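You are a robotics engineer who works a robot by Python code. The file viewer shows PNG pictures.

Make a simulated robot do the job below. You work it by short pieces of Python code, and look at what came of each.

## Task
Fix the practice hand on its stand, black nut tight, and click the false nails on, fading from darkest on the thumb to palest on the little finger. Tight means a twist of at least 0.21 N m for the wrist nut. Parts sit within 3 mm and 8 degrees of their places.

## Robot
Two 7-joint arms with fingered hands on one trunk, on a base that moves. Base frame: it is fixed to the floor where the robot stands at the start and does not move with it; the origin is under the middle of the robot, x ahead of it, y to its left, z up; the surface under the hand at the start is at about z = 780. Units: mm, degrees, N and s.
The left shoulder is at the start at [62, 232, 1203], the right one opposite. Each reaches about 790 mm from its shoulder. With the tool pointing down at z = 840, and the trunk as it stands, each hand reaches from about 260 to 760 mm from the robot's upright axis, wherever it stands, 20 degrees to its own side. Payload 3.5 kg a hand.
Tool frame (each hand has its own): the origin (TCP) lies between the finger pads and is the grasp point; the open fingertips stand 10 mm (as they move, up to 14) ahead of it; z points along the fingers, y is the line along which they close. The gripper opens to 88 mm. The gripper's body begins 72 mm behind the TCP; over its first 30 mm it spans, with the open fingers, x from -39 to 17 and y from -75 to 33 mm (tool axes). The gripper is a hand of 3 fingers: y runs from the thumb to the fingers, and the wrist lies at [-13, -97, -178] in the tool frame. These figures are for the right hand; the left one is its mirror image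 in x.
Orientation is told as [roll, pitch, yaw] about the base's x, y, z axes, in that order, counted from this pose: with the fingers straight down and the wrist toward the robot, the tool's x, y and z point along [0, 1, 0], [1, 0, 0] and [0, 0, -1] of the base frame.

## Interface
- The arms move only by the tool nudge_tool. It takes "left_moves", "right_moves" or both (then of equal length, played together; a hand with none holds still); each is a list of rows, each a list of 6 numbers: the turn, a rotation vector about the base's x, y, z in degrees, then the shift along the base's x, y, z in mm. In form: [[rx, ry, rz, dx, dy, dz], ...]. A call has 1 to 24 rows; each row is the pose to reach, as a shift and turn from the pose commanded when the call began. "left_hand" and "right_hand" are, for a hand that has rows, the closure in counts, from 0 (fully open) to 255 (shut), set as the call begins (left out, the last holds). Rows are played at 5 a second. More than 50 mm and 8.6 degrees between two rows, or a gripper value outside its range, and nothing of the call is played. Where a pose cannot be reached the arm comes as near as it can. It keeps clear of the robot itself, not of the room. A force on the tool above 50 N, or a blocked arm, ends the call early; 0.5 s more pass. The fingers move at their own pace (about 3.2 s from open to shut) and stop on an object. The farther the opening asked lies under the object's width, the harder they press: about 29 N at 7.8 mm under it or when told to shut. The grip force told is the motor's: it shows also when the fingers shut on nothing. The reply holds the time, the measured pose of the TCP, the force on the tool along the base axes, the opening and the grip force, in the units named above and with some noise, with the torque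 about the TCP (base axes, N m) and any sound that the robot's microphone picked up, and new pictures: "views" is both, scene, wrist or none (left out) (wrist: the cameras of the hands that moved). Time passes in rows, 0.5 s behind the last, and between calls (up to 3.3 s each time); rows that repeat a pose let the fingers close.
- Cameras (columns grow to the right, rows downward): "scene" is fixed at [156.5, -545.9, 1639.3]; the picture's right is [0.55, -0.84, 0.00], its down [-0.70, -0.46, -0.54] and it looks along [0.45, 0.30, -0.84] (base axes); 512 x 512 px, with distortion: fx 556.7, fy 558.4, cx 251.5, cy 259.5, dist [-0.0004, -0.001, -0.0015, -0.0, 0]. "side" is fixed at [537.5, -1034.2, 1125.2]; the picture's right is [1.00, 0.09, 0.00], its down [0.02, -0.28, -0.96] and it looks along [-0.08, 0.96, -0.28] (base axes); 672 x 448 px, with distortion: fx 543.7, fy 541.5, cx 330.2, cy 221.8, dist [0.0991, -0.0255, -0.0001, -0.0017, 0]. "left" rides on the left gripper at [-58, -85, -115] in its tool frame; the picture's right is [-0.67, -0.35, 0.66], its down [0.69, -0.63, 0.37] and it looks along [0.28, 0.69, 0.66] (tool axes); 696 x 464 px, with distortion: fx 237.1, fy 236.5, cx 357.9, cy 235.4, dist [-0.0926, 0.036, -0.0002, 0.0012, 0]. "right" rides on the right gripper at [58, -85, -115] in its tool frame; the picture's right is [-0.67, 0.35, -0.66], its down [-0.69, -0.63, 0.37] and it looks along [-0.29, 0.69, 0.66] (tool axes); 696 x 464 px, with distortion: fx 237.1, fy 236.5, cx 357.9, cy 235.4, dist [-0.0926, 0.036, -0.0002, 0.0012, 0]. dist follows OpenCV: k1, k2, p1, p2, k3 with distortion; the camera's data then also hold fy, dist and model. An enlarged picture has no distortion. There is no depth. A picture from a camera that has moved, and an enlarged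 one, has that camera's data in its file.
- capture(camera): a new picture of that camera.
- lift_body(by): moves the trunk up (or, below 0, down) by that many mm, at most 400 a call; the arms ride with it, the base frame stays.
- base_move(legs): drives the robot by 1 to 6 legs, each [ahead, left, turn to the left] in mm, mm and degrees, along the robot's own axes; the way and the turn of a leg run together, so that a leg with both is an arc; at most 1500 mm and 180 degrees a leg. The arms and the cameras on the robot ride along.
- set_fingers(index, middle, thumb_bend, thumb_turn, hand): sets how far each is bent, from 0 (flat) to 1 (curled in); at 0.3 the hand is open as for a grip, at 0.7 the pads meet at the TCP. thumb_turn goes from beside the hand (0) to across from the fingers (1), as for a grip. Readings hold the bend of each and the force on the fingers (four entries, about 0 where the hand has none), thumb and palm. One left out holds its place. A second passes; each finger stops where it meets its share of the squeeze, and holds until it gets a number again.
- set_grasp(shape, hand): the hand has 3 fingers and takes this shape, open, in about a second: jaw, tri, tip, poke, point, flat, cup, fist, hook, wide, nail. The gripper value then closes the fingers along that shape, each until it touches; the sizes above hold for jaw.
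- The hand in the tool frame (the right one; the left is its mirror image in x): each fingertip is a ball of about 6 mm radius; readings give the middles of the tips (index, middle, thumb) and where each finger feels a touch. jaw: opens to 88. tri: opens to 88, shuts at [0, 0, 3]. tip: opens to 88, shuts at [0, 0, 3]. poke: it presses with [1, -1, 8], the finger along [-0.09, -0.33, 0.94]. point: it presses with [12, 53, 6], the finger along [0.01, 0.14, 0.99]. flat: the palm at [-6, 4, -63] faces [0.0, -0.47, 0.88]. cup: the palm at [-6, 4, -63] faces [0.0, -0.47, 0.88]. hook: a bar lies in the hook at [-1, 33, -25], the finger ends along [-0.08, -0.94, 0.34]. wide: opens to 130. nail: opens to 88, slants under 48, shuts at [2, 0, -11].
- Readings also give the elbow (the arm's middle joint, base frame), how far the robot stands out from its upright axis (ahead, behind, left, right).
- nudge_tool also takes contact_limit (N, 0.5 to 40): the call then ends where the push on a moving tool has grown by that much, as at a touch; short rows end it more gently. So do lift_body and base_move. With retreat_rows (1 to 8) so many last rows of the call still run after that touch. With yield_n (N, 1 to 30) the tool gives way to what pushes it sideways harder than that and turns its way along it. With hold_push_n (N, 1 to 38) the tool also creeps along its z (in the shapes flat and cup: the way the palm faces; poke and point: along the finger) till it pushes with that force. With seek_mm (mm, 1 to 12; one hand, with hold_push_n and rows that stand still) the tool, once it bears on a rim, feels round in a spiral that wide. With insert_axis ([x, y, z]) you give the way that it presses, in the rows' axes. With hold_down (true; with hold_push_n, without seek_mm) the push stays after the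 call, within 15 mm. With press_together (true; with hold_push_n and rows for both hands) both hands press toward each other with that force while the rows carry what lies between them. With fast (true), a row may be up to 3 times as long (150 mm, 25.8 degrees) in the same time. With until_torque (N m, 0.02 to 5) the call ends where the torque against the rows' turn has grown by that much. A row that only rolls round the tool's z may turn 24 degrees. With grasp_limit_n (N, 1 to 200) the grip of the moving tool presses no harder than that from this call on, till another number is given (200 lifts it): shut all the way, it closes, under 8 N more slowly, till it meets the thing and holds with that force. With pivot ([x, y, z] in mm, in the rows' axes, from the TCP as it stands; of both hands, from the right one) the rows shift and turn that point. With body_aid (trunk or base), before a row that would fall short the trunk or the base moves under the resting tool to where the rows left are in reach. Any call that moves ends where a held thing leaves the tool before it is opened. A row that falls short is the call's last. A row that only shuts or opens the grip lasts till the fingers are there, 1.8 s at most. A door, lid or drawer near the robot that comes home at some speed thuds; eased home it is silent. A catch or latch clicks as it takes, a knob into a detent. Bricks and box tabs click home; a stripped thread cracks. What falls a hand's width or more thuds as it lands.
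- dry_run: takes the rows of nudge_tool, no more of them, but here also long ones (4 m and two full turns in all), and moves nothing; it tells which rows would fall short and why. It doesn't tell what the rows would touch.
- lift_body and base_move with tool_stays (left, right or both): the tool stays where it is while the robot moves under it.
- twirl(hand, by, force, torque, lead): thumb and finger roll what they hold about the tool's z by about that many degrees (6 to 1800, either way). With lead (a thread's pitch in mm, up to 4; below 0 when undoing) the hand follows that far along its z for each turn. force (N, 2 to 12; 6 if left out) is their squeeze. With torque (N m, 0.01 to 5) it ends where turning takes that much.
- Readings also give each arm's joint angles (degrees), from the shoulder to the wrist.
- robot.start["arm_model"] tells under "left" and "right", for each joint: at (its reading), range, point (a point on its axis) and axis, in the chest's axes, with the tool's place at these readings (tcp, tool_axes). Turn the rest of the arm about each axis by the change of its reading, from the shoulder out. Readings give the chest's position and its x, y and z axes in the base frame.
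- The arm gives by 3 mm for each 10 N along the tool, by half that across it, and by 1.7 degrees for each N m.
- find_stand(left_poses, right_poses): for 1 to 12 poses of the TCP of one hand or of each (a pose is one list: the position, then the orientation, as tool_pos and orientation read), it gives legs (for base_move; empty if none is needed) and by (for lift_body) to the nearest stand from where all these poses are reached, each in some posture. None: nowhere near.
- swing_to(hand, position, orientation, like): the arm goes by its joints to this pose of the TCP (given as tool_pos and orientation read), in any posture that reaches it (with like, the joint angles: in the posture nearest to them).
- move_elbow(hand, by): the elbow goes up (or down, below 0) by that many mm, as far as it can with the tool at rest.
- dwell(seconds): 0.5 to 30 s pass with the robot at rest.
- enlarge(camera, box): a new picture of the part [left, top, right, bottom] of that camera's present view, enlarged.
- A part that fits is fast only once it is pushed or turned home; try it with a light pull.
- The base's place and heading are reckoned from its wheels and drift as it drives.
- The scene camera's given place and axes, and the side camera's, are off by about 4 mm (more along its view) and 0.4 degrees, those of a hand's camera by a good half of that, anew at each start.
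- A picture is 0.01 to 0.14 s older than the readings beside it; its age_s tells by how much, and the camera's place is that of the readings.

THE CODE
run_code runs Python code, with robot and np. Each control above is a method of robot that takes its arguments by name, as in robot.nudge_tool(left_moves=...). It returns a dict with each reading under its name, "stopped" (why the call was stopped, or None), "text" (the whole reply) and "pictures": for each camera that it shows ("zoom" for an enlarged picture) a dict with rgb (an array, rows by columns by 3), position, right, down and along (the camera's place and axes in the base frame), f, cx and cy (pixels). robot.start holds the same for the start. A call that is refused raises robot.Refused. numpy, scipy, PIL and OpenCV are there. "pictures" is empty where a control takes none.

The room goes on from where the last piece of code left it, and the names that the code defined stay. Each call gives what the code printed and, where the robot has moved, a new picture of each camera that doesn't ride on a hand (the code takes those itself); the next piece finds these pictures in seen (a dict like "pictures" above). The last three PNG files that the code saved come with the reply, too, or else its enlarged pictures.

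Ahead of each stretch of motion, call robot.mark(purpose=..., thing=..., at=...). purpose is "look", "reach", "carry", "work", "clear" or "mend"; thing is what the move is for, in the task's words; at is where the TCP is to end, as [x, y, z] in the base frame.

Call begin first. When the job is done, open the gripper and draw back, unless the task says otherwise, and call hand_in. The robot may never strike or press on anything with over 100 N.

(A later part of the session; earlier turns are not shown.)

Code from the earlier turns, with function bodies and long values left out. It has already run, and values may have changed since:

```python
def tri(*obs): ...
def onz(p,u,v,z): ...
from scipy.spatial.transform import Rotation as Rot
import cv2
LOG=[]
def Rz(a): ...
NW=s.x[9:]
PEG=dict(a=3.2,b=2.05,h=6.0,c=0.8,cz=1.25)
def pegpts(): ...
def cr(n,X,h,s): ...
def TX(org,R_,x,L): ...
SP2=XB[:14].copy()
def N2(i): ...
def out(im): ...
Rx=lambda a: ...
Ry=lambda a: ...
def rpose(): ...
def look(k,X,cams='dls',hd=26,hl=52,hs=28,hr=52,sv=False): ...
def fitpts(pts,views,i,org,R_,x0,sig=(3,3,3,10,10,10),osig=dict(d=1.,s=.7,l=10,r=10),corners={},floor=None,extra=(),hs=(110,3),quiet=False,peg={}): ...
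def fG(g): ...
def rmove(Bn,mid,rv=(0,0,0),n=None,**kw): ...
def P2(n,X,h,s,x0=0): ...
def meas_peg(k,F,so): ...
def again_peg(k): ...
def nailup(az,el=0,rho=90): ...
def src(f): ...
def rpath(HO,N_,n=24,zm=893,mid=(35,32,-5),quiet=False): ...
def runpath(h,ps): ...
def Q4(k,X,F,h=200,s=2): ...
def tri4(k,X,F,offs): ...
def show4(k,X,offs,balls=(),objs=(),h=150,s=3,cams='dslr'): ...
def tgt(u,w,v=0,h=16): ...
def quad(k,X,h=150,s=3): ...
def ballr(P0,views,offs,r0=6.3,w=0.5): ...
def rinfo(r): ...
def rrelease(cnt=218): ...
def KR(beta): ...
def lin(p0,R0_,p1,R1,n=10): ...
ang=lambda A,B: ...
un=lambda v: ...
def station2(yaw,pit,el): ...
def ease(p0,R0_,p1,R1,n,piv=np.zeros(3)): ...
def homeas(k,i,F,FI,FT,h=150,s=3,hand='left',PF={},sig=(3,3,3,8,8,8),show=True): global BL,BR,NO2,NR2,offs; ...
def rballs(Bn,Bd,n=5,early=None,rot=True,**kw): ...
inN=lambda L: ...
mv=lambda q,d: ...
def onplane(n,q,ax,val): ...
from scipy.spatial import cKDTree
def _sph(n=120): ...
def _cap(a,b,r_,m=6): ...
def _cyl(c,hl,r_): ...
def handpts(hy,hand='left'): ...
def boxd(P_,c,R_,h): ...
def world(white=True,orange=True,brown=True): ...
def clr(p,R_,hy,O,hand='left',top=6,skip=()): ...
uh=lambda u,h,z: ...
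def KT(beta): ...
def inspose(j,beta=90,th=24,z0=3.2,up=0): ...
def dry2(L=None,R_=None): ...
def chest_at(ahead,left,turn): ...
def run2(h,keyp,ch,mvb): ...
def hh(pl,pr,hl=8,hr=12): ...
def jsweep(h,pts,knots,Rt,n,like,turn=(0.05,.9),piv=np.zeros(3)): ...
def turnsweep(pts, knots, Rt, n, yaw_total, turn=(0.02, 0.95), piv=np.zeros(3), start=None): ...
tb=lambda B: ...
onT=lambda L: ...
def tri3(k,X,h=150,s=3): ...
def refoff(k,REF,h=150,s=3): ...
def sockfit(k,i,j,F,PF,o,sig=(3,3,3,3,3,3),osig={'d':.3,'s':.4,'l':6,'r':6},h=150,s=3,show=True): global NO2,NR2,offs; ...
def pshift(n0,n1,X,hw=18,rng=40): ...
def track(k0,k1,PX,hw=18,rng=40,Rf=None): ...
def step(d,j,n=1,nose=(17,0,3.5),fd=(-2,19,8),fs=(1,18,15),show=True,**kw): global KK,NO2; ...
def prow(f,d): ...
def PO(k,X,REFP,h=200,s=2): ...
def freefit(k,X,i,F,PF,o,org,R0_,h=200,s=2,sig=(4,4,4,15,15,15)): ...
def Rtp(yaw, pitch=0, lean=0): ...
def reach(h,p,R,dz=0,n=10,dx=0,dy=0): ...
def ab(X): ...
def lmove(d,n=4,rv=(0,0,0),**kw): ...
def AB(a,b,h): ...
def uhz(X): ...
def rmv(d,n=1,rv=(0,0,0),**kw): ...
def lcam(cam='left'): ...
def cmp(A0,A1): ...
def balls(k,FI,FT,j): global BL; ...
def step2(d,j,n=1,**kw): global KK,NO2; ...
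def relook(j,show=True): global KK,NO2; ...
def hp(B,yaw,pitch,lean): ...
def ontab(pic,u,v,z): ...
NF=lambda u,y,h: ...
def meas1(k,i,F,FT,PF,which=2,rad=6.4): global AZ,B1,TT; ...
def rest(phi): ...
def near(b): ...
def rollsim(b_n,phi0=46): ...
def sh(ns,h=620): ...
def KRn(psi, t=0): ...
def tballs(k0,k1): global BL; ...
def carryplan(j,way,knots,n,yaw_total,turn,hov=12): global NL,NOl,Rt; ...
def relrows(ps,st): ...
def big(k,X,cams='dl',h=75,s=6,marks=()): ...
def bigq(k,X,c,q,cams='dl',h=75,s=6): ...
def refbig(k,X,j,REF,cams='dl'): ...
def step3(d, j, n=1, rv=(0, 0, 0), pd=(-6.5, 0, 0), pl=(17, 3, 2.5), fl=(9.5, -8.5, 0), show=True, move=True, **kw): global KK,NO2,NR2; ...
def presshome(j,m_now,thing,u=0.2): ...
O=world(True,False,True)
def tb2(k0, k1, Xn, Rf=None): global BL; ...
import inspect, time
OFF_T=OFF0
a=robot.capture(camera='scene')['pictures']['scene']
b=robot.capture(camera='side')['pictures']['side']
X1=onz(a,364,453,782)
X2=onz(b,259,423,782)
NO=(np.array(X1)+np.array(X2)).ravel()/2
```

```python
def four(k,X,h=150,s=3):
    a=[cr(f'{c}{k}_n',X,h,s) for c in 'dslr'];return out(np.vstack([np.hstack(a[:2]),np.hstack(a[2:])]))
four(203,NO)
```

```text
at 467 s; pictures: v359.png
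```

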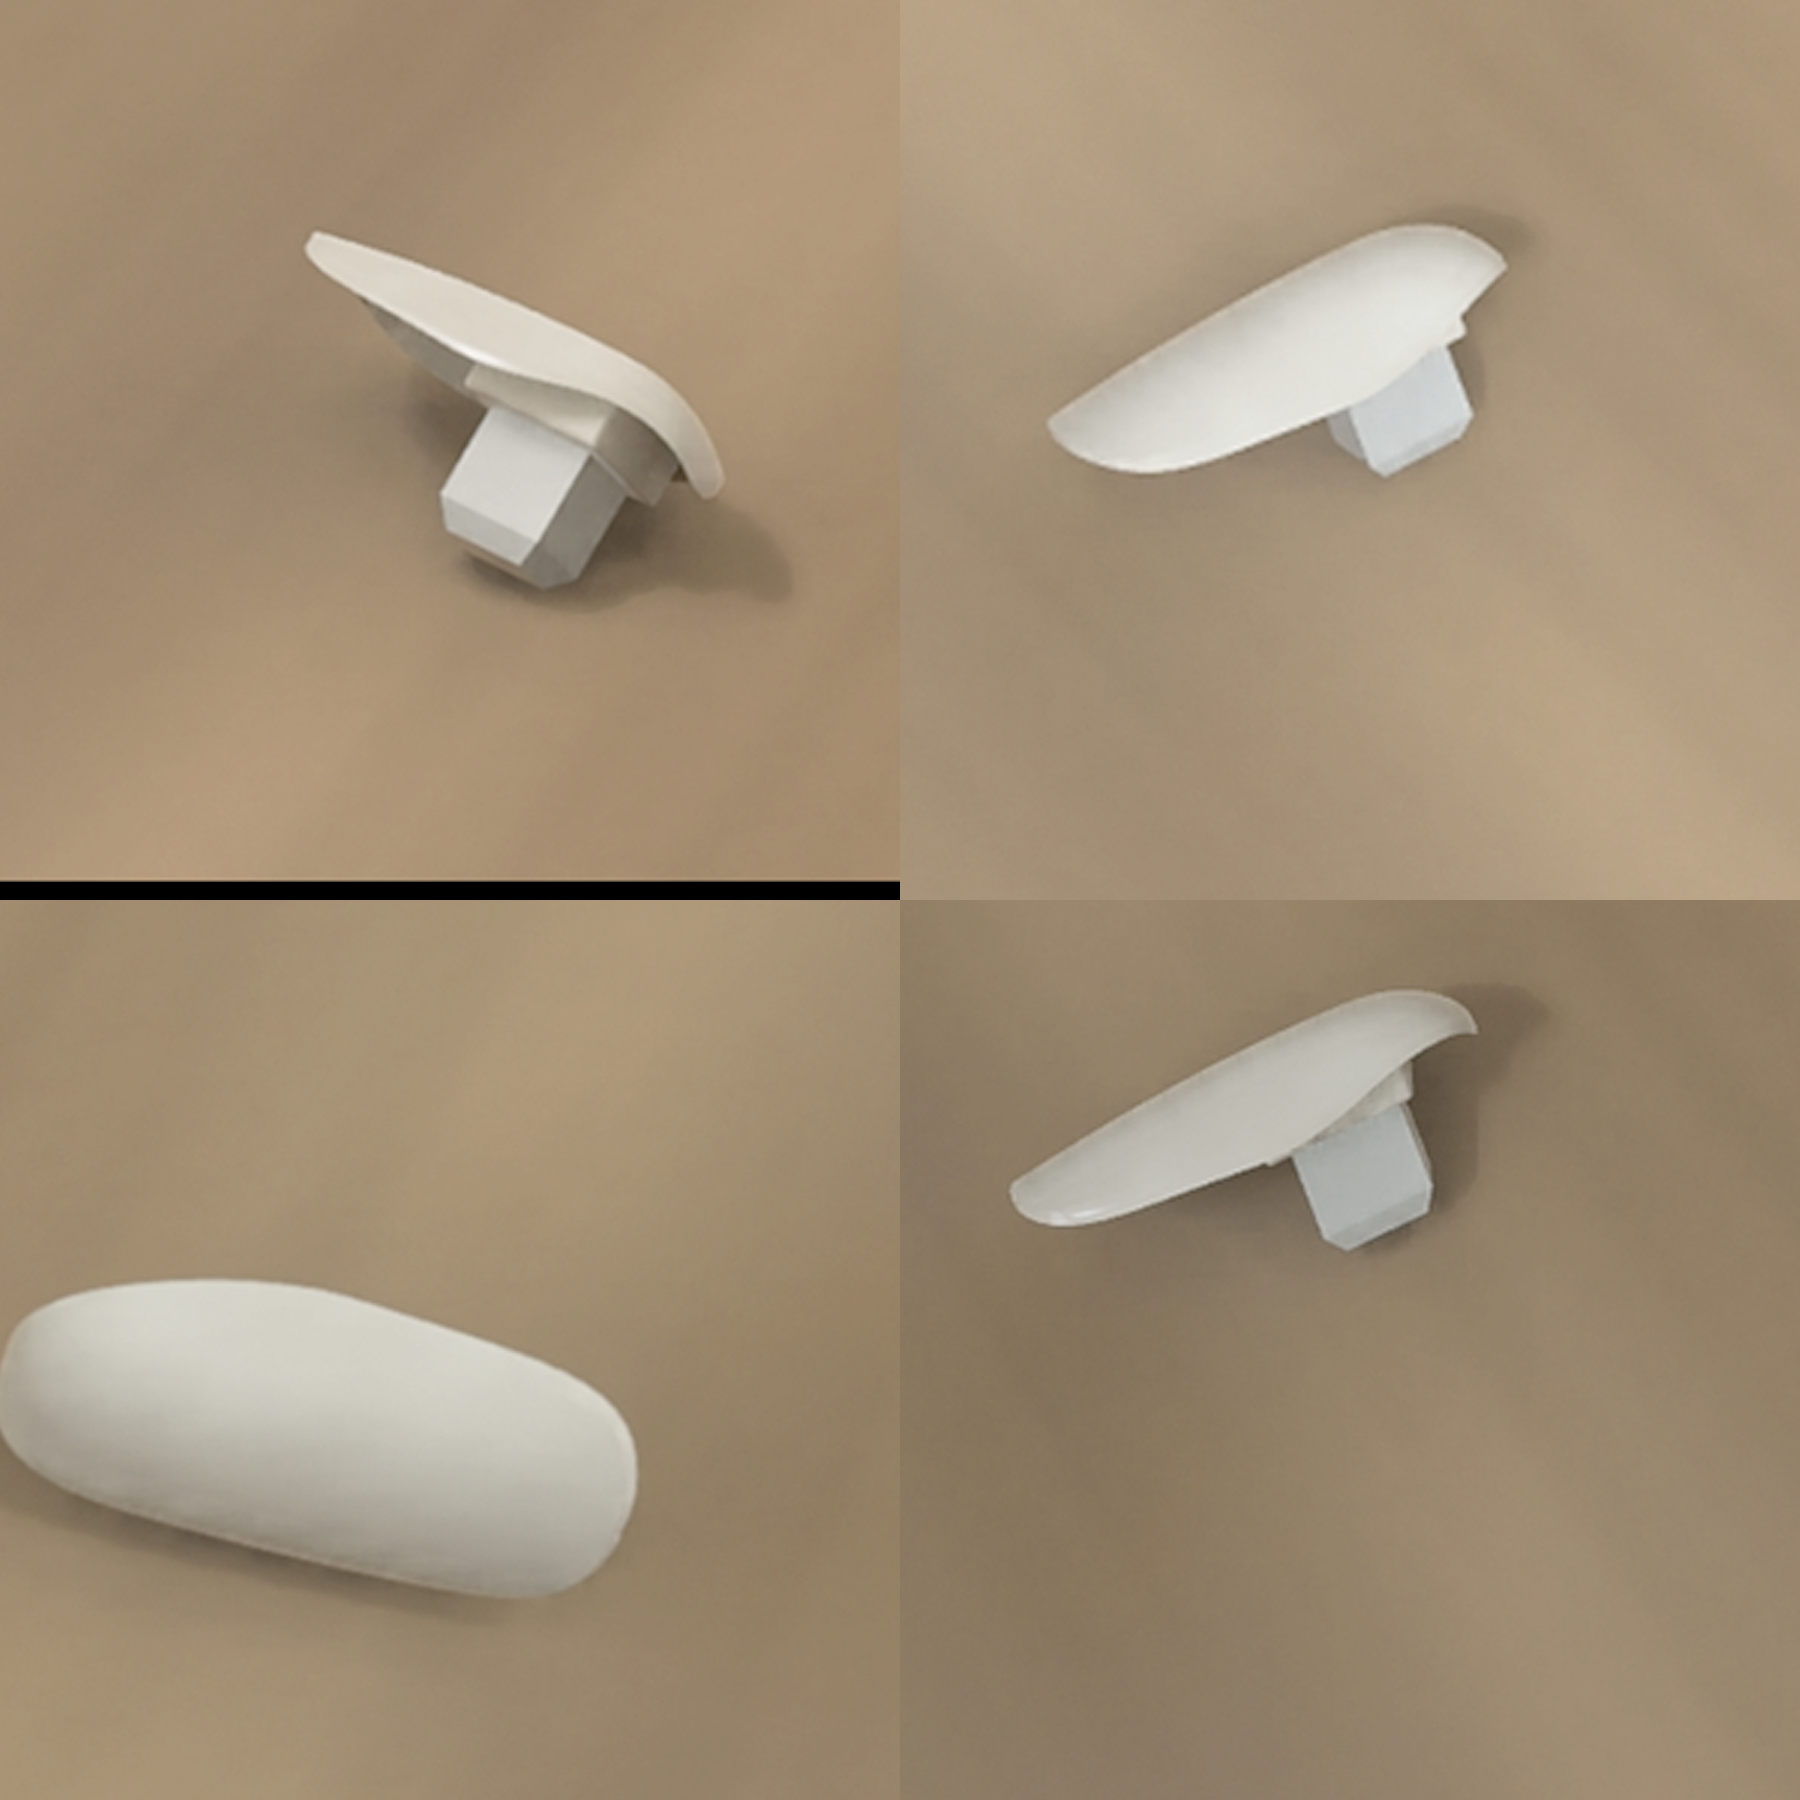

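```python
OFF0=OFF_T
F={'d':[(316,232),(305,247),(325,274),(380,252),(450,278),(530,311),(600,343),(650,371),(690,411),(715,452),(723,482),(708,498),(385,338),(420,366)],
   's':[(1048,424),(1100,386),(1180,337),(1270,286),(1360,238),(1420,224),(1465,233),(1505,264),(1075,452),(1120,470),(1170,470),(1240,449),(1310,423)],
   'l':[(2,1360),(35,1315),(110,1287),(210,1279),(320,1290),(430,1324),(540,1362),(610,1405),(636,1470),(620,1540),(580,1585),(520,1598),(420,1585),(280,1552),(140,1515),(50,1480),(8,1440)],
   'r':[(1011,1190),(1060,1150),(1150,1098),(1250,1047),(1350,1003),(1410,990),(1455,1003),(1477,1030),(1030,1218),(1070,1226),(1140,1208),(1240,1172)]}
PF={'d':[(441,492),(446,528),(545,588),(577,580),(465,452),(602,537)],'s':[(1473,415),(1460,437),(1385,477),(1460,381)],'r':[(1433,1187),(1428,1212),(1347,1250),(1325,1238),(1308,1195)]}
NR2=Rz(148)@Ry(3)@Rx(48);NO2=NO+[2,0,0]
o={'d':OFF0['d'],'s':OFF0['s'],'l':(-30,20),'r':(-20,-70)}
pts=Q4(203,NO,F,150,3)
for it in range(2):
    x,_,of=fitpts(pts,{n:np.array(o[n[0]],float) for n in pts},1,NO2,NR2,[0]*6,(8,8,8,15,15,15),{'d':1,'s':1,'l':40,'r':40},quiet=True,peg=Q4(203,NO,PF,150,3))
    NO2=TX(NO2,NR2,x,[0,0,0])[0];NR2=NR2@Rot.from_euler('xyz',x[3:],degrees=True).as_matrix();o={n[0]:(v if n[0] in 'lr' else OFF0[n[0]]) for n,v in of.items()}
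e=Rot.from_matrix(NR2).as_euler('xyz',degrees=True);print(NO2,e,(NO2+pegpts()@NR2.T)[:,2].min(),(NO2+N2(1)@NR2.T)[:,2].min(),(NO2+N2(1)@NR2.T)[:,2].max())
show4(203,NO,of,(),[NO2+N2(1)@NR2.T,NO2+pegpts()@NR2.T],150,3,cams='dslr')
```

```text
nail [-1.79 -2.75  1.94  7.96 -2.6   2.96] peg tip [-1.57 -1.91 -3.99] cost 45.8 {'d203_n': [-0.0, 1.6], 's203_n': [3.0, -1.4], 'l203_n': [-28.2, -4.2], 'r203_n': [-14.5, -45.6]}
nail [ 0.   -0.01  0.    0.01 -0.    0.01] peg tip [ 0.   -0.01 -6.  ] cost 45.1 {'d203_n': [-0.0, 1.5], 's203_n': [3.1, -1.4], 'l203_n': [-28.2, -4.3], 'r203_n': [-14.5, -45.6]}
[ 430.13 -572.21  781.34] [ 56.05  -0.95 148.05] 776.9166846792858 776.6757708472775 786.9900524394386
at 467 s; pictures: v360.png
```

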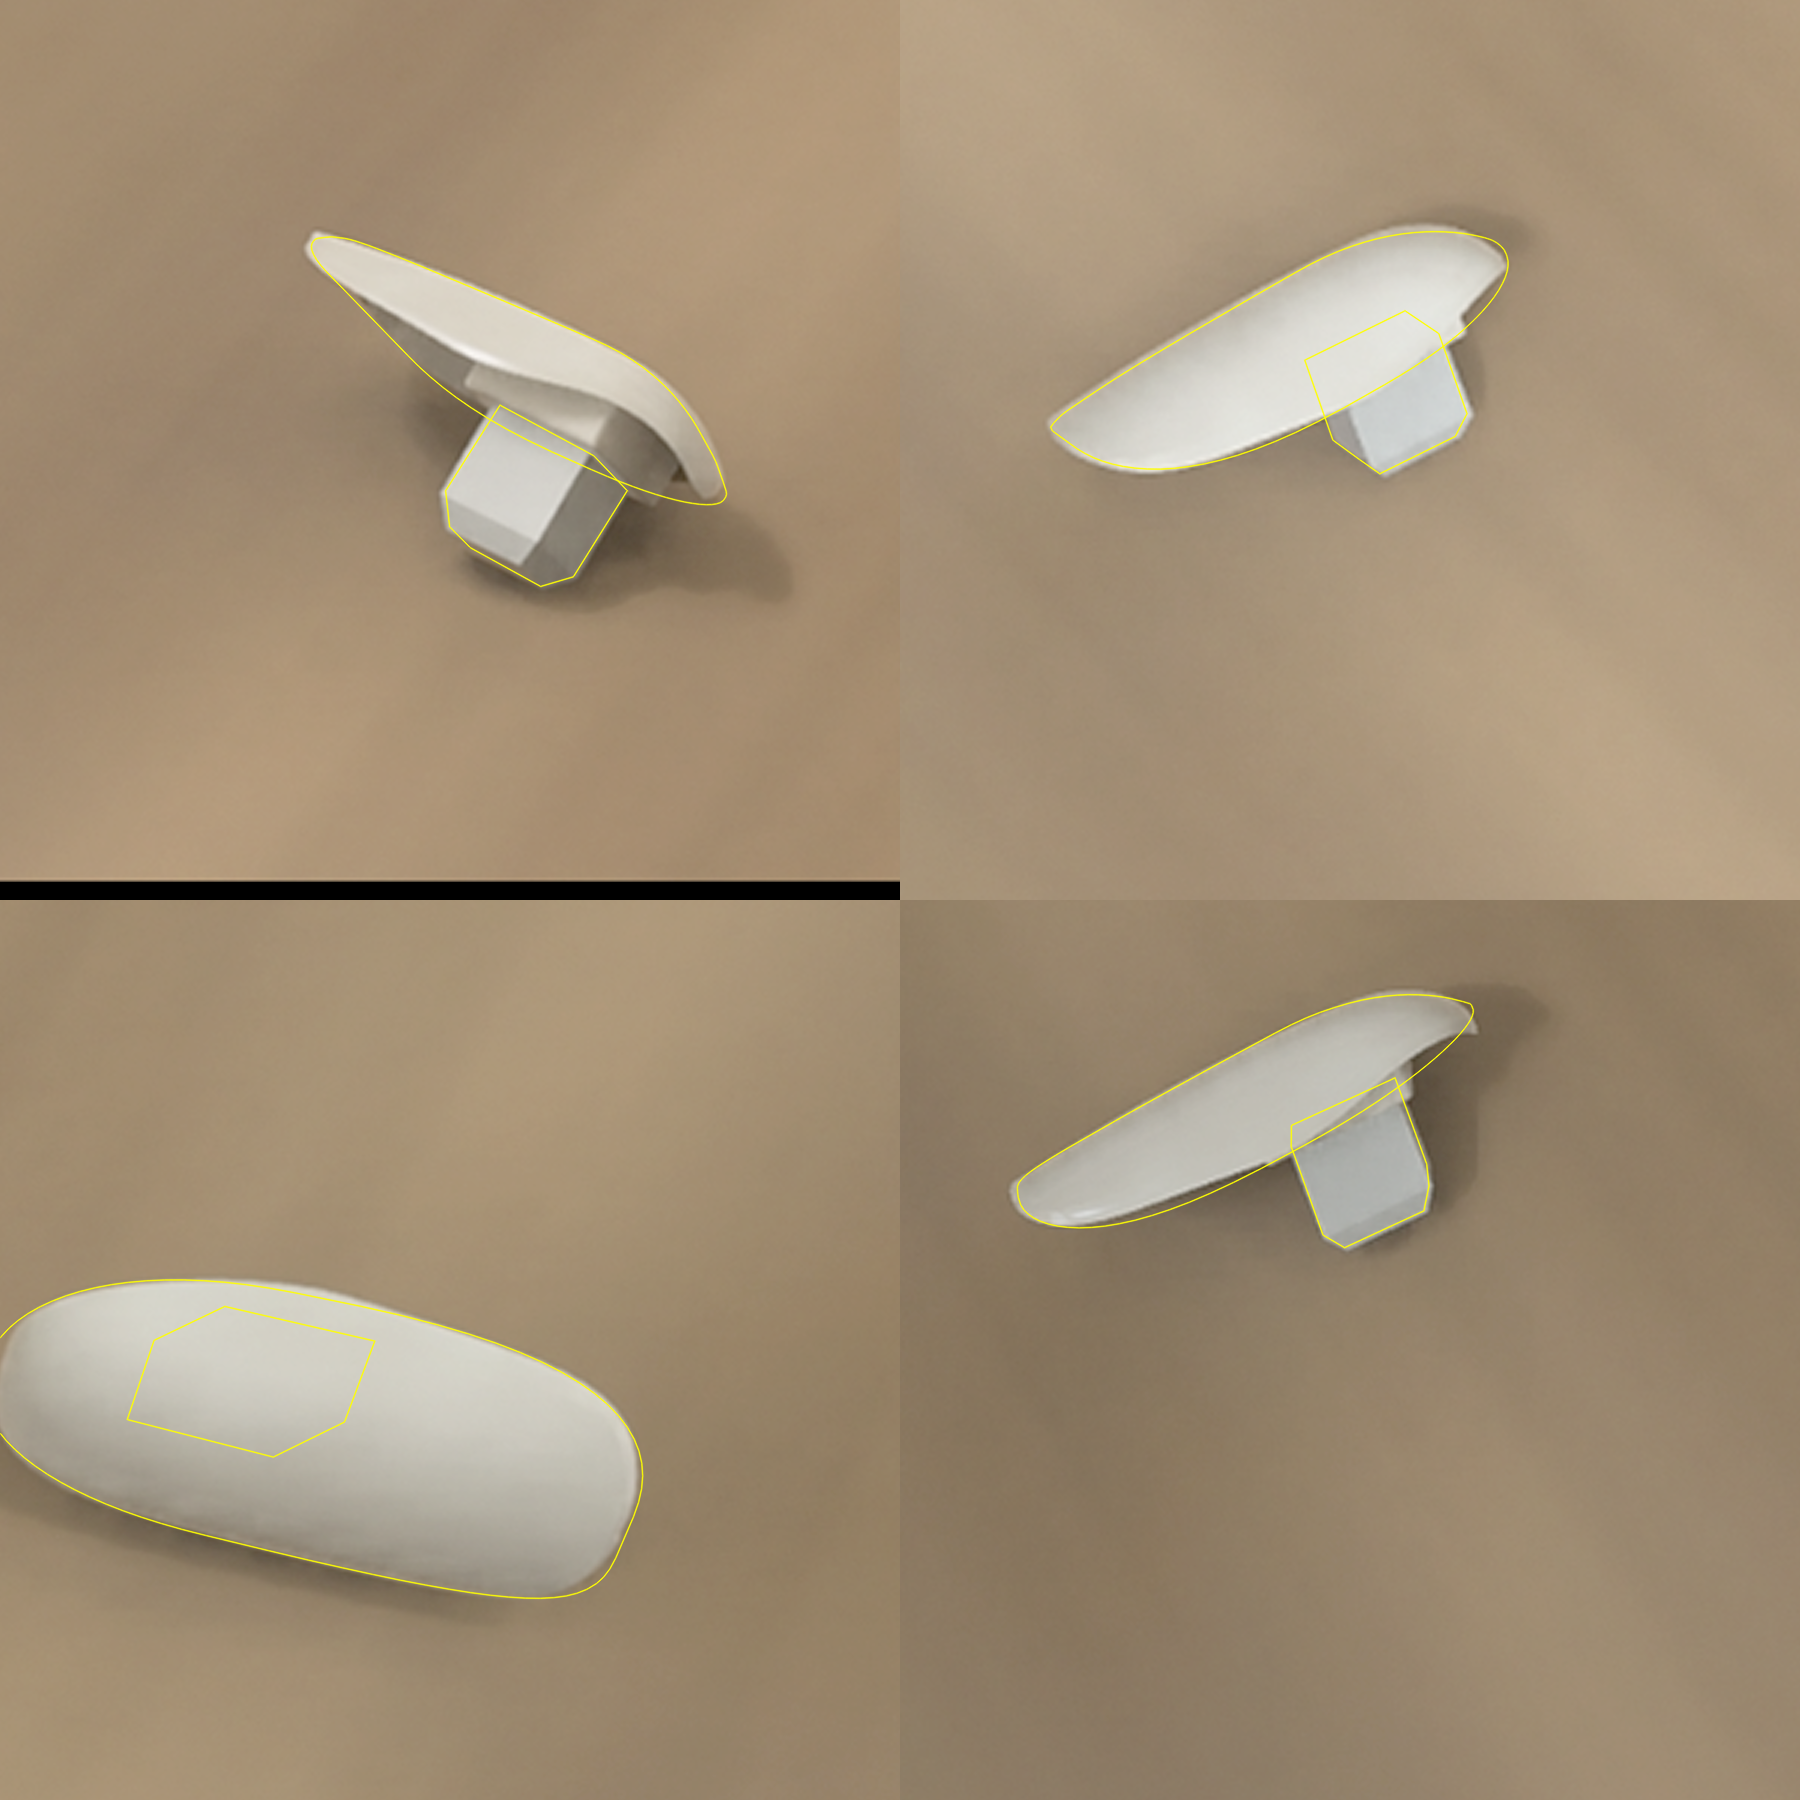

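```python
WO,WR=NO2.copy(),NR2.copy()
for r in LOG[-4:]: print(r['left_bend'])
try:
    import numba; print('numba')
except Exception as e: print(e)
```

```text
[0.63, 0.93, 0.63, 1.0]
[0.63, 0.94, 0.65, 1.0]
[0.63, 0.95, 0.66, 1.0]
[0.65, 0.93, 0.65, 1.0]
No module named 'numba'
at 467 s; pictures: none, as the robot has not moved
```

```python
def vshell(Wd,nu=40,nv=9,th=0.7,ridge=4.4,sl=0.435):
    u0,u1,um,n0,n1=SP2[:5];t=np.linspace(0,np.pi/2,nu);Pn=[]
    for ue,n_ in((u0,n0),(u1,n1)):
        u=um+(ue-um)*np.abs(np.cos(t))**(2/n_);w=np.sin(t)**(2/n_)*Wd/2
        s_=np.r_[0,np.cumsum(np.hypot(np.diff(u),np.diff(w)))];q=np.linspace(0,s_[-1],nu);u=np.interp(q,s_,u);w=np.interp(q,s_,w)
        v=w[:,None]*np.linspace(-1,1,nv);top=np.stack([np.broadcast_to(u[:,None],v.shape),v,ridge-sl*np.abs(v)],-1).reshape(-1,3);Pn+=[top,top-[0,0,th]]
    return np.concatenate(Pn)
def pegcloud():
    a,b,h,c,cz=[PEG[k] for k in('a','b','h','c','cz')];Q=[]
    for z in np.arange(-h,0.01,.2):
        k=max(0,(-h+cz-z)/cz)*c;A,B=a-k,b-k
        Q+=[[x,s*B,z] for x in np.linspace(-A,A,30) for s in(1,-1)]+[[s*A,y,z] for y in np.linspace(-B,B,20) for s in(1,-1)]
    return np.array(Q+[[x,y,-h] for x in np.linspace(-a+c,a-c,24) for y in np.linspace(-b+c,b-c,14)])
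def nsim(i,o0,R0,sph,rad,T,mut=.6,muf=.9,dt=.004,com=(3.7,0,1.2),it=12,rec=25):
    # batch of nails (o0,R0) on the plane z=0; sph(t)->(B,S,3) kinematic finger spheres
    B=len(o0);com=np.array(com);S_=vshell(NW[i],16,3);PG_=pegpts()[4:]
    gr=[PG_[(np.sign(PG_[:,0])==a)&(np.sign(PG_[:,1])==b)]-com for a in(1,-1) for b in(1,-1)]
    gr+=[S_[(S_[:,0]>=a0)&(S_[:,0]<a1)&(S_[:,1]*b>1.5)]-com for a0,a1 in((-99,2),(2,11),(11,99)) for b in(1,-1)]+[S_[(np.abs(S_[:,1])<=1.5)&(S_[:,0]*a>4*a)]-com for a in(1,-1)]
    cl=[vshell(NW[i],110,61)-com,pegcloud()-com];tr_=[cKDTree(c) for c in cl]
    R=np.array(R0,float).copy();x=np.array(o0,float)+R@com;V=np.zeros((B,6));Ii=1/np.array([14.,48,50]);mut=np.broadcast_to(mut,B);muf=np.broadcast_to(muf,B);ns=len(rad)
    nc=len(gr)+2*ns;lam=np.zeros((nc,B,3));ar=np.arange(B);H=[];fmax=np.zeros(B)
    for st in range(int(T/dt)):
        t=st*dt;V[:,2]-=9810*dt;V[:,3:]*=0.985;Iw=np.einsum('bij,j,bkj->bik',R,Ii,R);C=[]
        for j,g in enumerate(gr):
            z=R[:,2]@g.T;k=z.argmin(1);gap=x[:,2]+z[ar,k]
            if gap.min()>1.5: lam[j]=0;continue
            C.append((j,np.einsum('bij,bj->bi',R,g[k]),np.tile([0,0,1.],(B,1)),gap,0,mut,.02))
        s0=sph(t);sv=(sph(t+dt)-s0)/dt
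        for a in range(ns):
            l=np.einsum('bji,bj->bi',R,s0[:,a]-x)
            for b in range(2):
                j=len(gr)+2*a+b;d,k=tr_[b].query(l,distance_upper_bound=rad[a]+1.5);ok=np.isfinite(d)
                if not ok.any(): lam[j]=0;continue
                k=np.where(ok,k,0);rr=np.einsum('bij,bj->bi',R,cl[b][k]);n=x+rr-s0[:,a];d=np.linalg.norm(n,axis=1);C.append((j,rr,n/d[:,None],np.where(ok,d-rad[a],50),sv[:,a],muf,.1))
        D=[]
        for j,rr,n,gap,vs,mu,reg in C:
            K=np.zeros((B,3,3));K[:,0,1],K[:,0,2],K[:,1,2]=rr[:,2],-rr[:,1],rr[:,0];K-=K.transpose(0,2,1)
            J=np.concatenate([np.broadcast_to(np.eye(3),(B,3,3)),K],2);MJ=np.concatenate([np.broadcast_to(np.eye(3),(B,3,3)),Iw@K.transpose(0,2,1)],1);A=J@MJ
            an=np.einsum('bi,bij,bj->b',n,A,n);at_=np.trace(A,axis1=1,axis2=2)-an-1
            lam[j]*=(gap<1)[:,None]*.98;V+=(MJ@lam[j][...,None])[...,0];D.append((j,J,MJ,n,gap,vs,mu,reg,an,at_))
        for _ in range(it):
            for j,J,MJ,n,gap,vs,mu,reg,an,at_ in D:
                u=(J@V[...,None])[...,0]-vs;un=(u*n).sum(1);ln=(lam[j]*n).sum(1);l2=np.maximum(0,ln-(un+np.where(gap>0,gap,.4*gap)/dt+reg*ln)/(an+reg))
                lt=lam[j]-ln[:,None]*n-.8*(u-un[:,None]*n)/at_[:,None];m=np.linalg.norm(lt,axis=1)+1e-9;new=l2[:,None]*n+lt*np.minimum(1,mu*l2/m)[:,None]
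                V+=(MJ@(new-lam[j])[...,None])[...,0];lam[j]=new
        fmax=np.maximum(fmax,np.linalg.norm(lam[len(gr):].sum(0),axis=1)/dt*1e-6)
        x+=V[:,:3]*dt;R=Rot.from_rotvec(V[:,3:]*dt).as_matrix()@R
        if st%rec==rec-1: H.append(np.c_[x-R@com,Rot.from_matrix(R).as_euler('xyz',degrees=True)])
    return np.array(H),fmax
def pathf(pts,offs,rel=np.zeros((1,3)),row=.2):
    pts=np.array(pts,float);tt=np.arange(len(pts))*row
    if pts.ndim==2: pts=pts[:,None]
    def f(t):
        a=min(t/row,len(pts)-1.000001);k=int(a);return (pts[k]+(pts[k+1]-pts[k])*(a-k)+offs)[:,None]+rel
    return f
def restpose(i,roll,pitch=0):
    R=Ry(pitch)@Rx(roll);return np.array([0,0,-(np.r_[vshell(NW[i],16,3),pegpts()]@R.T)[:,2].min()]),R
offs_=np.array([[a,b,c] for a in(-1,0,1) for b in(-1,0,1) for c in(-1,0,1)],float)
P_or=[(13.5,-2.5,19.3),(15,1.2,17),(15.3,1.8,14.6),(16.2,2.9,13.6),(17.4,4.2,12.8),(18.5,5.5,12),(19.5,6.8,11.3),(19.5,6.8,11.3),(21,8,15)]
t0=time.time();o_,R_=restpose(0,48)
H,fm=nsim(0,np.tile(o_,(27,1)),np.tile(R_,(27,1,1)),pathf(P_or,offs_),[6.0],2.0)
print(time.time()-t0);print(H[:,13].round(1));print(np.c_[offs_,H[-1].round(0),fm.round(1)])
```

```text
1.7537117004394531
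[[ 0.1  0.   5.  48.   1.1 -0. ]
 [ 0.2  0.   5.  47.6  2.  -0. ]
 [ 0.2  0.1  5.1 47.1  2.7  0. ]
 [ 0.7  0.4  5.5 42.9  8.5 -0.3]
 [ 1.   0.7  5.7 40.2 11.  -0.8]
 [ 1.2  1.   5.9 37.4 13.2 -1.4]
 [ 1.4  1.2  6.  35.3 14.8 -1.9]
 [ 1.5  1.4  6.1 33.3 16.1 -2.4]
 [ 1.7  1.6  6.2 31.5 17.2 -2.9]
 [ 1.8  1.7  6.3 30.2 18.  -3.3]
 [ 1.8  1.8  6.3 29.7 18.3 -3.5]
 [ 1.7  1.7  6.3 30.3 18.  -3.3]
 [ 1.7  1.7  6.3 30.3 18.  -3.3]
 [ 1.7  1.7  6.3 30.3 18.  -3.3]
 [-0.  -0.1  4.9 48.3  0.   0.1]
 [ 0.1 -0.   5.  47.7  1.6  0.1]
 [-0.1 -0.1  4.9 48.2 -0.   0.1]
 [ 0.  -0.   5.  48.   1.   0.2]
 [ 0.2  0.   5.1 47.4  2.4  0.1]
 [ 0.1  0.   5.1 47.5  2.3  0.1]]
[[ -1.  -1.  -1.   3.   5.   6.   0.  28. -17.   0.]
 [ -1.  -1.   0.   0.  -0.   5.  48.   1.   0.   0.]
 [ -1.  -1.   1.   0.   0.   5.  48.   2.   0.   0.]
 [ -1.   0.  -1.   3.   5.   6.   0.  28. -17.   0.]
 [ -1.   0.   0.   0.  -0.   5.  48.   1.   0.   0.]
 [ -1.   0.   1.  -0.  -0.   5.  48.   0.   1.   0.]
 [ -1.   1.  -1.   2.   4.   6.   0.  28. -17.   0.]
 [ -1.   1.   0.  -1.  -0.   5.  48.   2.   0.   0.]
 [ -1.   1.   1.  -0.  -0.   5.  48.   2.   1.   0.]
 [  0.  -1.  -1.   3.   5.   6.   0.  28. -16.   0.]
 [  0.  -1.   0.   0.  -0.   5.  48.   1.   0.   0.]
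 [  0.  -1.   1.   0.   0.   5.  47.   2.  -0.   0.]
 [  0.   0.  -1.   3.   5.   6.   0.  28. -16.   0.]
 [  0.   0.   0.   0.   0.   5.  47.   2.   0.   0.]
 [  0.   0.   1.  -0.  -0.   5.  48.   0.   1.   0.]
 [  0.   1.  -1.  -1.  -0.   5.  48.   2.  -2.   0.]
 [  0.   1.   0.  -1.  -0.   5.  48.   2.   0.   0.]
 [  0.   1.   1.  -0.  -0.   5.  48.   1.   1.   0.]
 [  1.  -1.  -1.   3.   5.   6.   0.  28. -16.   0.]
 [  1.  -1.   0.   0.   0.   5.  47.   3.  -0.   0.]
 [  1.  -1.   1.   0.   0.   5.  48.   2.  -0.   0.]
 [  1.   0.  -1.   0.  -0.   5.  48.   1.   0.   0.]
 [  1.   0.   0.  -1.  -0.   5.  48.   1.  -0.   0.]
 [  1.   0.   1.  -0.  -0.   5.  48.   1.   1.   0.]
 [  1.   1.  -1.  -1.  -0.   5.  48.   2.  -1.   0.]
 [  1.   1.   0.  -1.  -0.   5.  48.   1.   0.   0.]
 [  1.   1.   1.  -0.  -0.   5.  48.   1.   1.   0.]]
at 467 s; pictures: none, as the robot has not moved
```

```python
for r in LOG:
    ff=r['left_finger forces']
    if ff[0]>0.25 and ff[4]>0.25:
        ft=np.array(r['left_fingertips']);print(r['t'],np.round(r['left_tool_pos']).astype(int),r['left_finger_gap'],r['left_gripper_force'],r['left_bend'][:3],ff[0],ff[4],ft[0],ft[2],r.get('left_touch'))
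```

```text
2   1.7] [[-0.7, 7.6, 2.9], None, [-0.4, -5.9, 0.6]]
234.5 [ 598 -517  816] 8.1 1.3 [0.64, 0.95, 0.66] 2.1 2.1 [-0.3 10.9  4.3] [  0.  -11.2   1.7] [[-1.0, 7.9, 3.0], None, [-1.4, -5.8, 1.1]]
239.5 [ 465 -206  862] 8.1 1.2 [0.64, 0.95, 0.66] 2.0 1.9 [-0.3 10.9  4.3] [  0.  -11.2   1.7] [[-1.0, 6.7, 3.3], None, [-0.9, -5.9, 0.9]]
240.4 [ 466 -208  858] 8.1 1.3 [0.64, 0.95, 0.66] 2.0 2.0 [-0.3 10.9  4.3] [  0.  -11.2   1.7] [[-0.7, 7.4, 3.1], None, [-1.4, -5.9, 0.4]]
242.1 [ 464 -210  855] 8.2 1.3 [0.65, 0.95, 0.66] 0.8 2.7 [-0.2 10.   4.1] [-0.3 -9.7  1.7] [[-0.6, 6.1, 0.3], None, [0.0, -7.6, 5.1]]
246.4 [ 544 -454  806] 7.0 1.4 [0.65, 0.95, 0.67] 1.4 1.4 [-0.2 10.   4.1] [-0.3 -9.7  1.7] [[-1.1, 5.6, 0.8], None, [-1.5, -4.8, 0.3]]
247.7 [ 545 -452  799] 7.0 1.6 [0.65, 0.95, 0.67] 1.8 2.5 [-0.2 10.   4.1] [-0.3 -9.7  1.7] [[-1.9, 7.4, 4.0], None, [-2.4, -8.8, 5.1]]
255.2 [ 539 -453  800] 25.2 2.0 [0.58, 0.94, 0.59] 1.3 1.4 [-0.4 18.7  2.8] [  0.1 -16.3   1.6] [[1.5, 14.5, 5.2], None, [-1.7, -12.6, 1.4]]
275.3 [ 536 -442  793] 20.8 2.1 [0.71, 0.95, 0.5] 1.9 2.0 [-2.1 16.  -9.4] [ -1.2 -19.5 -11.4] [[-0.9, 11.5, -5.1], None, [-1.8, -14.9, -4.9]]
276.0 [ 537 -442  796] 20.8 1.5 [0.71, 0.95, 0.5] 2.4 2.4 [-2.1 16.  -9.4] [ -0.9 -17.5 -11.4] [[-0.6, 13.1, -5.2], None, [-2.5, -13.7, -5.4]]
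309.8 [ 508 -572  841] 8.7 2.9 [0.66, 0.96, 0.65] 3.8 3.5 [-1.3 10.4  4.5] [  0.4 -11.2   2.3] [[-1.0, 6.2, 4.1], None, [-0.7, -6.8, 2.5]]
312.9 [ 508 -572  841] 8.1 3.0 [0.69, 0.97, 0.66] 2.0 2.1 [-0.6  7.   3.9] [-1.6 -8.7  1.4] [[-2.2, 2.4, 3.3], None, [-1.2, -5.4, 3.2]]
312.9 [ 508 -572  841] 8.1 3.0 [0.69, 0.97, 0.66] 2.0 2.1 [-0.6  7.   3.9] [-1.6 -8.7  1.4] [[-2.2, 2.4, 3.3], None, [-1.2, -5.4, 3.2]]
316.2 [ 506 -544  872] 8.1 3.4 [0.69, 0.97, 0.66] 1.8 2.3 [-0.6  7.   3.9] [ 0.8 -9.   2.3] [[-1.7, 3.3, 3.8], None, [-1.2, -4.7, 3.3]]
316.2 [ 506 -544  872] 8.1 3.4 [0.69, 0.97, 0.66] 1.8 2.3 [-0.6  7.   3.9] [ 0.8 -9.   2.3] [[-1.7, 3.3, 3.8], None, [-1.2, -4.7, 3.3]]
317.4 [ 507 -544  872] 8.1 3.2 [0.69, 0.97, 0.66] 2.5 2.3 [-0.6  7.   3.9] [ 0.8 -9.   2.3] [[-2.6, 4.5, 1.9], None, [-1.9, -4.9, 3.2]]
318.4 [ 507 -544  872] 7.7 2.8 [0.69, 0.97, 0.66] 1.4 2.7 [-0.6  7.   3.9] [ 0.8 -9.   2.3] [[-2.0, 3.7, 4.4], None, [0.0, -5.1, 1.6]]
318.4 [ 507 -544  872] 7.7 2.8 [0.69, 0.97, 0.66] 1.4 2.7 [-0.6  7.   3.9] [ 0.8 -9.   2.3] [[-2.0, 3.7, 4.4], None, [0.0, -5.1, 1.6]]
324.3 [ 506 -547  870] 7.2 3.1 [0.65, 0.95, 0.66] 4.4 3.4 [-0.2 10.1  4.2] [ -0.3 -12.3   3.2] [[-1.1, 6.6, 3.7], None, [-0.3, -7.2, 4.7]]
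325.0 [ 506 -547  871] 7.3 3.0 [0.65, 0.96, 0.66] 4.6 3.4 [-0.2 10.1  4.2] [ -0.3 -12.3   3.2] [[-0.5, 6.1, 4.2], None, [0.5, -7.5, 3.8]]
350.2 [ 400 -459  791] 10.6 1.2 [0.65, 0.94, 0.66] 1.9 1.9 [-0.3 10.4  3.1] [  0.4 -10.    2. ] [[-0.3, 7.1, 3.8], None, [0.3, -6.7, 2.9]]
351.3 [ 399 -459  803] 9.7 1.6 [0.65, 0.95, 0.66] 1.8 1.8 [-0.3 10.4  3.1] [ -0.4 -10.8   2.8] [[-0.1, 7.4, 3.6], None, [0.0, -5.5, 4.0]]
357.1 [ 466 -206  866] 9.7 2.1 [0.65, 0.95, 0.66] 1.7 1.6 [-0.3 10.4  3.1] [ -0.4 -10.8   2.8] [[0.4, 6.7, 3.9], None, [-0.4, -6.1, 4.3]]
358.2 [ 467 -211  859] 9.7 1.5 [0.65, 0.95, 0.66] 1.8 1.6 [-0.3 10.4  3.1] [ -0.4 -10.8   2.8] [[-0.3, 7.2, 3.5], None, [-0.1, -5.8, 4.9]]
358.9 [ 466 -208  858] 9.7 1.9 [0.65, 0.95, 0.66] 1.7 1.7 [-0.3 10.4  3.1] [ -0.4 -10.8   2.8] [[-0.6, 6.5, 3.8], None, [-0.2, -6.4, 4.4]]
359.3 [ 466 -207  858] 9.7 1.5 [0.65, 0.95, 0.66] 1.9 1.7 [-0.3 10.4  3.1] [ -0.4 -10.8   2.8] [[-0.1, 7.4, 4.1], None, [-0.6, -5.6, 3.0]]
360.0 [ 468 -210  858] 9.7 1.6 [0.65, 0.95, 0.66] 1.8 1.7 [-0.3 10.4  3.1] [ -0.4 -10.8   2.8] [[0.1, 6.8, 3.3], None, [-0.8, -5.7, 4.4]]
360.5 [ 467 -209  856] 9.7 1.4 [0.65, 0.95, 0.66] 2.0 1.5 [-0.3 10.4  3.1] [ -0.4 -10.8   2.8] [[0.1, 7.6, 4.8], None, [-0.6, -5.8, 4.5]]
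360.8 [ 467 -209  856] 9.7 1.2 [0.65, 0.95, 0.66] 2.0 1.7 [-0.3 10.4  3.1] [ -0.4 -10.8   2.8] [[0.4, 7.4, 4.0], None, [-0.5, -5.5, 4.5]]
374.2 [ 517 -494  801] 0.2 1.3 [0.67, 0.93, 0.69] 2.6 2.2 [-1.   7.2  4.1] [-0.2 -7.8  2.8] [[-2.1, 5.6, 7.4], None, [0.3, -3.9, 4.6]]
375.8 [ 500 -508  802] 0.1 1.0 [0.67, 0.94, 0.7] 1.3 1.3 [-1.   7.2  4.1] [ 1.2 -8.1  3. ] [[0.4, 2.4, 5.3], None, [-0.1, -2.8, 5.1]]
390.1 [ 436 -543  811] 0.2 2.1 [0.68, 0.94, 0.7] 1.7 2.0 [-0.9  7.8  2.9] [ 0.3 -5.9  1.9] [[-1.5, 1.9, 4.4], None, [0.4, 0.6, 3.7]]
392.6 [ 436 -543  811] 0.1 1.8 [0.68, 0.95, 0.7] 2.2 2.2 [-1.1  7.3  3.9] [ 0.9 -7.3  2.9] [[-1.2, 1.7, 4.2], None, [0.2, -1.1, 3.0]]
393.6 [ 436 -543  811] 0.1 2.1 [0.68, 0.95, 0.7] 2.2 2.2 [-1.1  7.3  3.9] [ 0.9 -7.3  2.9] [[-1.4, 2.5, 4.5], None, [0.5, -1.2, 3.0]]
395.0 [ 435 -543  878] 0.1 1.8 [0.68, 0.95, 0.7] 2.2 2.2 [-1.1  7.3  3.9] [ 0.9 -7.3  2.9] [[-1.1, 2.2, 3.7], None, [-0.3, -1.0, 2.4]]
400.3 [ 437 -225  871] 0.1 1.7 [0.68, 0.95, 0.7] 2.2 2.2 [-1.4  6.7  4.2] [ 0.9 -7.3  2.9] [[-0.8, 1.6, 4.1], None, [-0.4, -2.2, 3.9]]
401.3 [ 437 -229  866] 0.1 1.9 [0.68, 0.95, 0.7] 2.3 2.2 [-1.4  6.7  4.2] [ 0.9 -7.3  2.9] [[-0.7, 1.4, 3.9], None, [1.0, -1.0, 4.3]]
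401.8 [ 438 -230  864] 0.1 1.8 [0.68, 0.95, 0.7] 2.2 2.6 [-1.4  6.7  4.2] [ 0.9 -7.3  2.9] [[-1.1, 2.1, 3.8], None, [-0.2, -1.2, 4.6]]
403.1 [ 436 -229  861] 0.1 2.0 [0.68, 0.95, 0.7] 2.3 3.2 [-1.4  6.7  4.2] [ 0.9 -7.3  2.9] [[0.7, 2.1, 2.0], None, [-0.3, -0.9, 4.5]]
403.8 [ 438 -228  864] 0.1 1.7 [0.68, 0.95, 0.7] 2.2 2.3 [-1.4  7.5  3.5] [ 0.9 -7.3  2.9] [[-0.4, 2.5, 4.1], None, [0.5, -1.1, 4.2]]
404.5 [ 436 -228  864] 0.1 1.5 [0.68, 0.95, 0.7] 2.3 2.3 [-1.4  7.5  3.5] [ 0.9 -7.3  2.9] [[-0.4, 2.0, 4.1], None, [0.0, -1.7, 3.9]]
404.9 [ 436 -228  862] 0.1 2.1 [0.68, 0.95, 0.7] 2.3 2.3 [-1.4  7.5  3.5] [ 0.9 -7.3  2.9] [[0.4, 2.0, 3.4], None, [0.1, -0.4, 4.0]]
405.4 [ 438 -228  860] 0.1 1.7 [0.68, 0.95, 0.7] 2.4 2.5 [-0.7  6.6  4.1] [ 0.9 -7.3  2.9] [[-0.7, 2.1, 3.3], None, [0.4, -1.2, 3.3]]
405.8 [ 437 -228  860] 0.1 1.6 [0.68, 0.95, 0.7] 2.6 2.3 [-0.7  6.6  4.1] [ 0.9 -7.3  2.9] [[-1.5, 2.9, 4.3], None, [0.5, -0.3, 4.6]]
423.8 [ 454 -165  791] 11.5 1.3 [0.67, 0.95, 0.64] 1.4 1.2 [-0.9  8.2  2.7] [ -0.3 -12.9   2.3] [[-0.6, 5.9, 1.3], None, [-0.2, -7.4, 3.8]]
426.0 [ 454 -165  791] 8.9 1.6 [0.67, 0.95, 0.67] 1.1 1.0 [-0.3  8.4  3.2] [-0.2 -9.7  2.3] [[-1.4, 5.9, 4.2], None, [-0.5, -3.9, 5.8]]
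428.9 [ 446 -169  791] 7.3 1.2 [0.66, 0.95, 0.66] 1.1 0.9 [-0.3  8.4  3.2] [-0.2 -9.7  2.3] [[-1.8, 4.3, 2.8], None, [-0.7, -4.3, 4.4]]
437.1 [ 442 -168  791] 11.6 1.6 [0.64, 0.94, 0.65] 0.6 0.6 [ 0.3 12.4  3.5] [ -0.1 -11.7   3. ] [[-1.4, 7.0, 3.0], None, [-0.8, -6.5, 3.5]]
438.0 [ 443 -166  799] 9.5 0.6 [0.64, 0.94, 0.66] 0.8 1.0 [-0.3 11.9  4.2] [ -0.1 -11.7   3. ] [[-0.9, 7.2, 4.7], None, [-1.4, -6.3, 3.6]]
441.7 [ 449 -230  863] 8.6 0.1 [0.64, 0.94, 0.67] 0.7 0.9 [-0.3 11.9  4.2] [ -0.1 -11.7   3. ] [[-1.0, 7.5, 4.8], None, [-1.5, -6.3, 4.8]]
442.6 [ 451 -231  859] 8.6 0.5 [0.64, 0.94, 0.67] 0.8 0.8 [-0.3 11.9  4.2] [ -0.1 -11.7   3. ] [[-1.3, 6.9, 5.1], None, [-0.6, -5.7, 4.4]]
443.1 [ 449 -232  859] 8.6 0.3 [0.64, 0.94, 0.67] 0.9 0.8 [-0.3 11.9  4.2] [ -0.1 -11.7   3. ] [[-1.5, 6.9, 5.1], None, [-1.0, -6.6, 4.3]]
443.6 [ 450 -230  857] 8.6 0.2 [0.64, 0.94, 0.67] 0.9 0.6 [-0.3 11.9  4.2] [ -0.1 -11.7   3. ] [[-0.7, 7.6, 4.5], None, [-1.2, -6.3, 4.8]]
444.2 [ 452 -231  858] 8.6 0.3 [0.64, 0.94, 0.67] 0.9 0.6 [-0.3 11.9  4.2] [ -0.1 -11.7   3. ] [[-0.6, 7.0, 4.6], None, [-1.9, -5.9, 4.5]]
444.6 [ 450 -231  856] 8.6 0.6 [0.64, 0.94, 0.67] 0.9 0.7 [-0.3 11.9  4.2] [ -0.1 -11.7   3. ] [[-1.0, 7.0, 4.8], None, [-1.4, -6.8, 4.7]]
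459.6 [ 530 -497  809] 13.9 2.9 [0.66, 0.97, 0.65] 2.1 1.6 [-1.  11.5  2.1] [-0.5 -9.   0.7] [[0.1, 7.1, 4.6], None, [-0.7, -5.2, 5.4]]
460.3 [ 531 -496  808] 15.5 0.1 [0.65, 0.97, 0.63] 0.6 0.4 [ 0.3 12.1  3.1] [-0.3 -9.8  0.9] [[-0.6, 7.5, 3.4], None, [-1.2, -4.7, 4.2]]
464.2 [ 531 -498  808] 12.3 1.7 [0.63, 0.94, 0.65] 0.5 1.1 [-0.6 13.   3.1] [ 0.2 -9.7  2.1] [[-0.7, 6.6, 4.6], None, [-1.2, -3.4, 1.9]]
465.4 [ 530 -496  817] 12.0 1.3 [0.63, 0.95, 0.66] 0.8 0.8 [-0.6 13.   3.1] [-0.1 -9.3  1.9] [[-0.6, 7.9, 4.9], None, [-1.2, -4.0, 2.3]]
at 467 s; pictures: none, as the robot has not moved
```

```python
def thumbsph(lean,pitch=0,dyaw=1):
    R=Rtp(90+dyaw,pitch,lean);t=np.radians(28-9*.9)
    rel=np.array([[0,0,0],[0,-6*np.sin(t),-6*np.cos(t)],[3,-4.3,7.3],[-3,-4.3,7.3],[0,-4.3,7.6]])@R.T
    return rel,[6.3,6.3,.6,.6,.6]
rel,rad=thumbsph(-35);print(rel.round(1))
rg=np.random.default_rng(0)
def test(i,roll,Pth,rel,rad,nb=48,sg=.8,row=.2,pitch=0):
    of=rg.normal(0,sg,(nb,3));o_,R_=restpose(i,roll,pitch)
    H,fm=nsim(i,np.tile(o_,(nb,1)),np.tile(R_,(nb,1,1)),pathf(Pth,of,rel,row),rad,row*len(Pth)+.3,mut=rg.uniform(.35,.9,nb),muf=rg.uniform(.6,1.1,nb))
    return H,fm,of
for sh_ in [(0,0,0),(0,-1,-.8),(0,-1,-1.6),(-1,-1.5,-1.6),(-1,-2,-2.2)]:
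    H,fm,of=test(1,56,np.array(P_or)+sh_,rel,rad);ok=np.abs(H[-1,:,3])<8
    print(sh_,ok.mean().round(2),np.median(H[-1][ok],0).round(0) if ok.any() else '',np.percentile(fm,90).round(2),np.unique(H[-1,~ok,3].round(-1),return_counts=True))
AZ=148.05;TT=776.9;NO2=WO.copy()
for az,ln in((148,-35),(128,-46),(140,-46),(128,-35)):
    p_,R_=hp(WO+[0,0,6],az+91-360,-0.5,ln);print(az,ln,reach('left',p_,R_),hh([(p_,R_)],[rpose()],17,9),clr(p_,R_,17,O,top=4))
```

```text
[[ 0.   0.   0. ]
 [ 3.3 -2.   4.6]
 [-6.6 -4.4 -4.3]
 [-1.7 -4.3 -7.7]
 [-4.3 -4.4 -6.2]]
(0, 0, 0) 0.73 [  3.   5.   6.   0.  29. -20.] 0.25 (array([-60., -40., -20.,  50.,  60.]), array([2, 2, 1, 5, 3]))
(0, -1, -0.8) 0.75 [  4.   5.   6.   0.  29. -18.] 0.3 (array([-60., -50., -40., -20.]), array([1, 3, 6, 2]))
(0, -1, -1.6) 0.54 [  4.   6.   6.   0.  24. -17.] 0.62 (array([-60., -50., -40., -30., -20.]), array([2, 5, 9, 4, 2]))
(-1, -1.5, -1.6) 0.44 [  4.   7.   6.  -0.  16. -13.] 0.69 (array([-60., -50., -40., -30., -20.]), array([3, 6, 6, 9, 3]))
(-1, -2, -2.2) 0.38 [  4.   7.   6.   0.  17. -15.] 0.83 (array([-70., -60., -50., -40., -30., -20.]), array([1, 3, 9, 3, 8, 6]))
148 -35 ['q[74, 10, -106, 71, 18, -14, 26] mg33 el[403, -209, 1115] wr[400, -439, 943]', 'q[57, 12, -82, 71, -141, 26, 139] mg23 el[375, -173, 1049] wr[400, -439, 943]', 'q[73, 11, -104, 71, -163, 14, -169] mg1 el[402, -205, 1110] wr[400, -439, 943]', 'q[36, 2, -50, 70, 54, -47, -58] mg25 el[293, -175, 977] wr[400, -439, 943]'] [33] [(0.6, 'tnail', 'table'), (1.9, 'inail', 'table'), (2.7, 't0', 'table'), (3.0, 'i0', 'table')]
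128 -46 ['q[68, 13, -101, 66, -9, 8, 16] mg36 el[399, -184, 1091] wr[429, -415, 922]', 'q[30, -4, -33, 65, -137, 59, 43] mg19 el[262, -185, 964] wr[429, -415, 922]', 'q[28, -8, -26, 65, 71, -63, -107] mg15 el[246, -197, 961] wr[429, -415, 922]'] [50] [(1.0, 'tnail', 'table'), (2.3, 'inail', 'table'), (2.7, 't0', 'table'), (3.1, 'i0', 'table')]
140 -46 ['q[65, 14, -99, 72, -3, -10, 22] mg37 el[395, -178, 1080] wr[397, -418, 922]', 'q[34, 4, -51, 71, 60, -38, -80] mg27 el[287, -157, 969] wr[397, -418, 922]', 'q[34, 4, -51, 71, -139, 37, 81] mg25 el[289, -156, 970] wr[397, -418, 922]', 'q[75, 10, -114, 71, 132, 17, -111] mg32 el[405, -208, 1118] wr[397, -418, 922]'] [49] [(1.0, 'tnail', 'table'), (2.3, 'inail', 'table'), (2.7, 't0', 'table'), (3.1, 'i0', 'table')]
128 -35 ['q[42, 2, -47, 60, 84, -57, -89] mg25 el[316, -187, 997] wr[447, -437, 943]', 'q[81, 7, -118, 60, -159, -16, -157] mg5 el[403, -232, 1140] wr[447, -437, 943]', 'q[87, 2, -131, 60, 50, 22, -12] mg16 el[396, -260, 1164] wr[447, -437, 943]', 'q[54, 9, -70, 61, -100, 40, 69] mg32 el[363, -179, 1038] wr[447, -437, 943]'] [34] [(0.6, 'tnail', 'table'), (1.9, 'inail', 'table'), (2.7, 't0', 'table'), (3.0, 'i0', 'table')]
at 467 s; pictures: none, as the robot has not moved
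```

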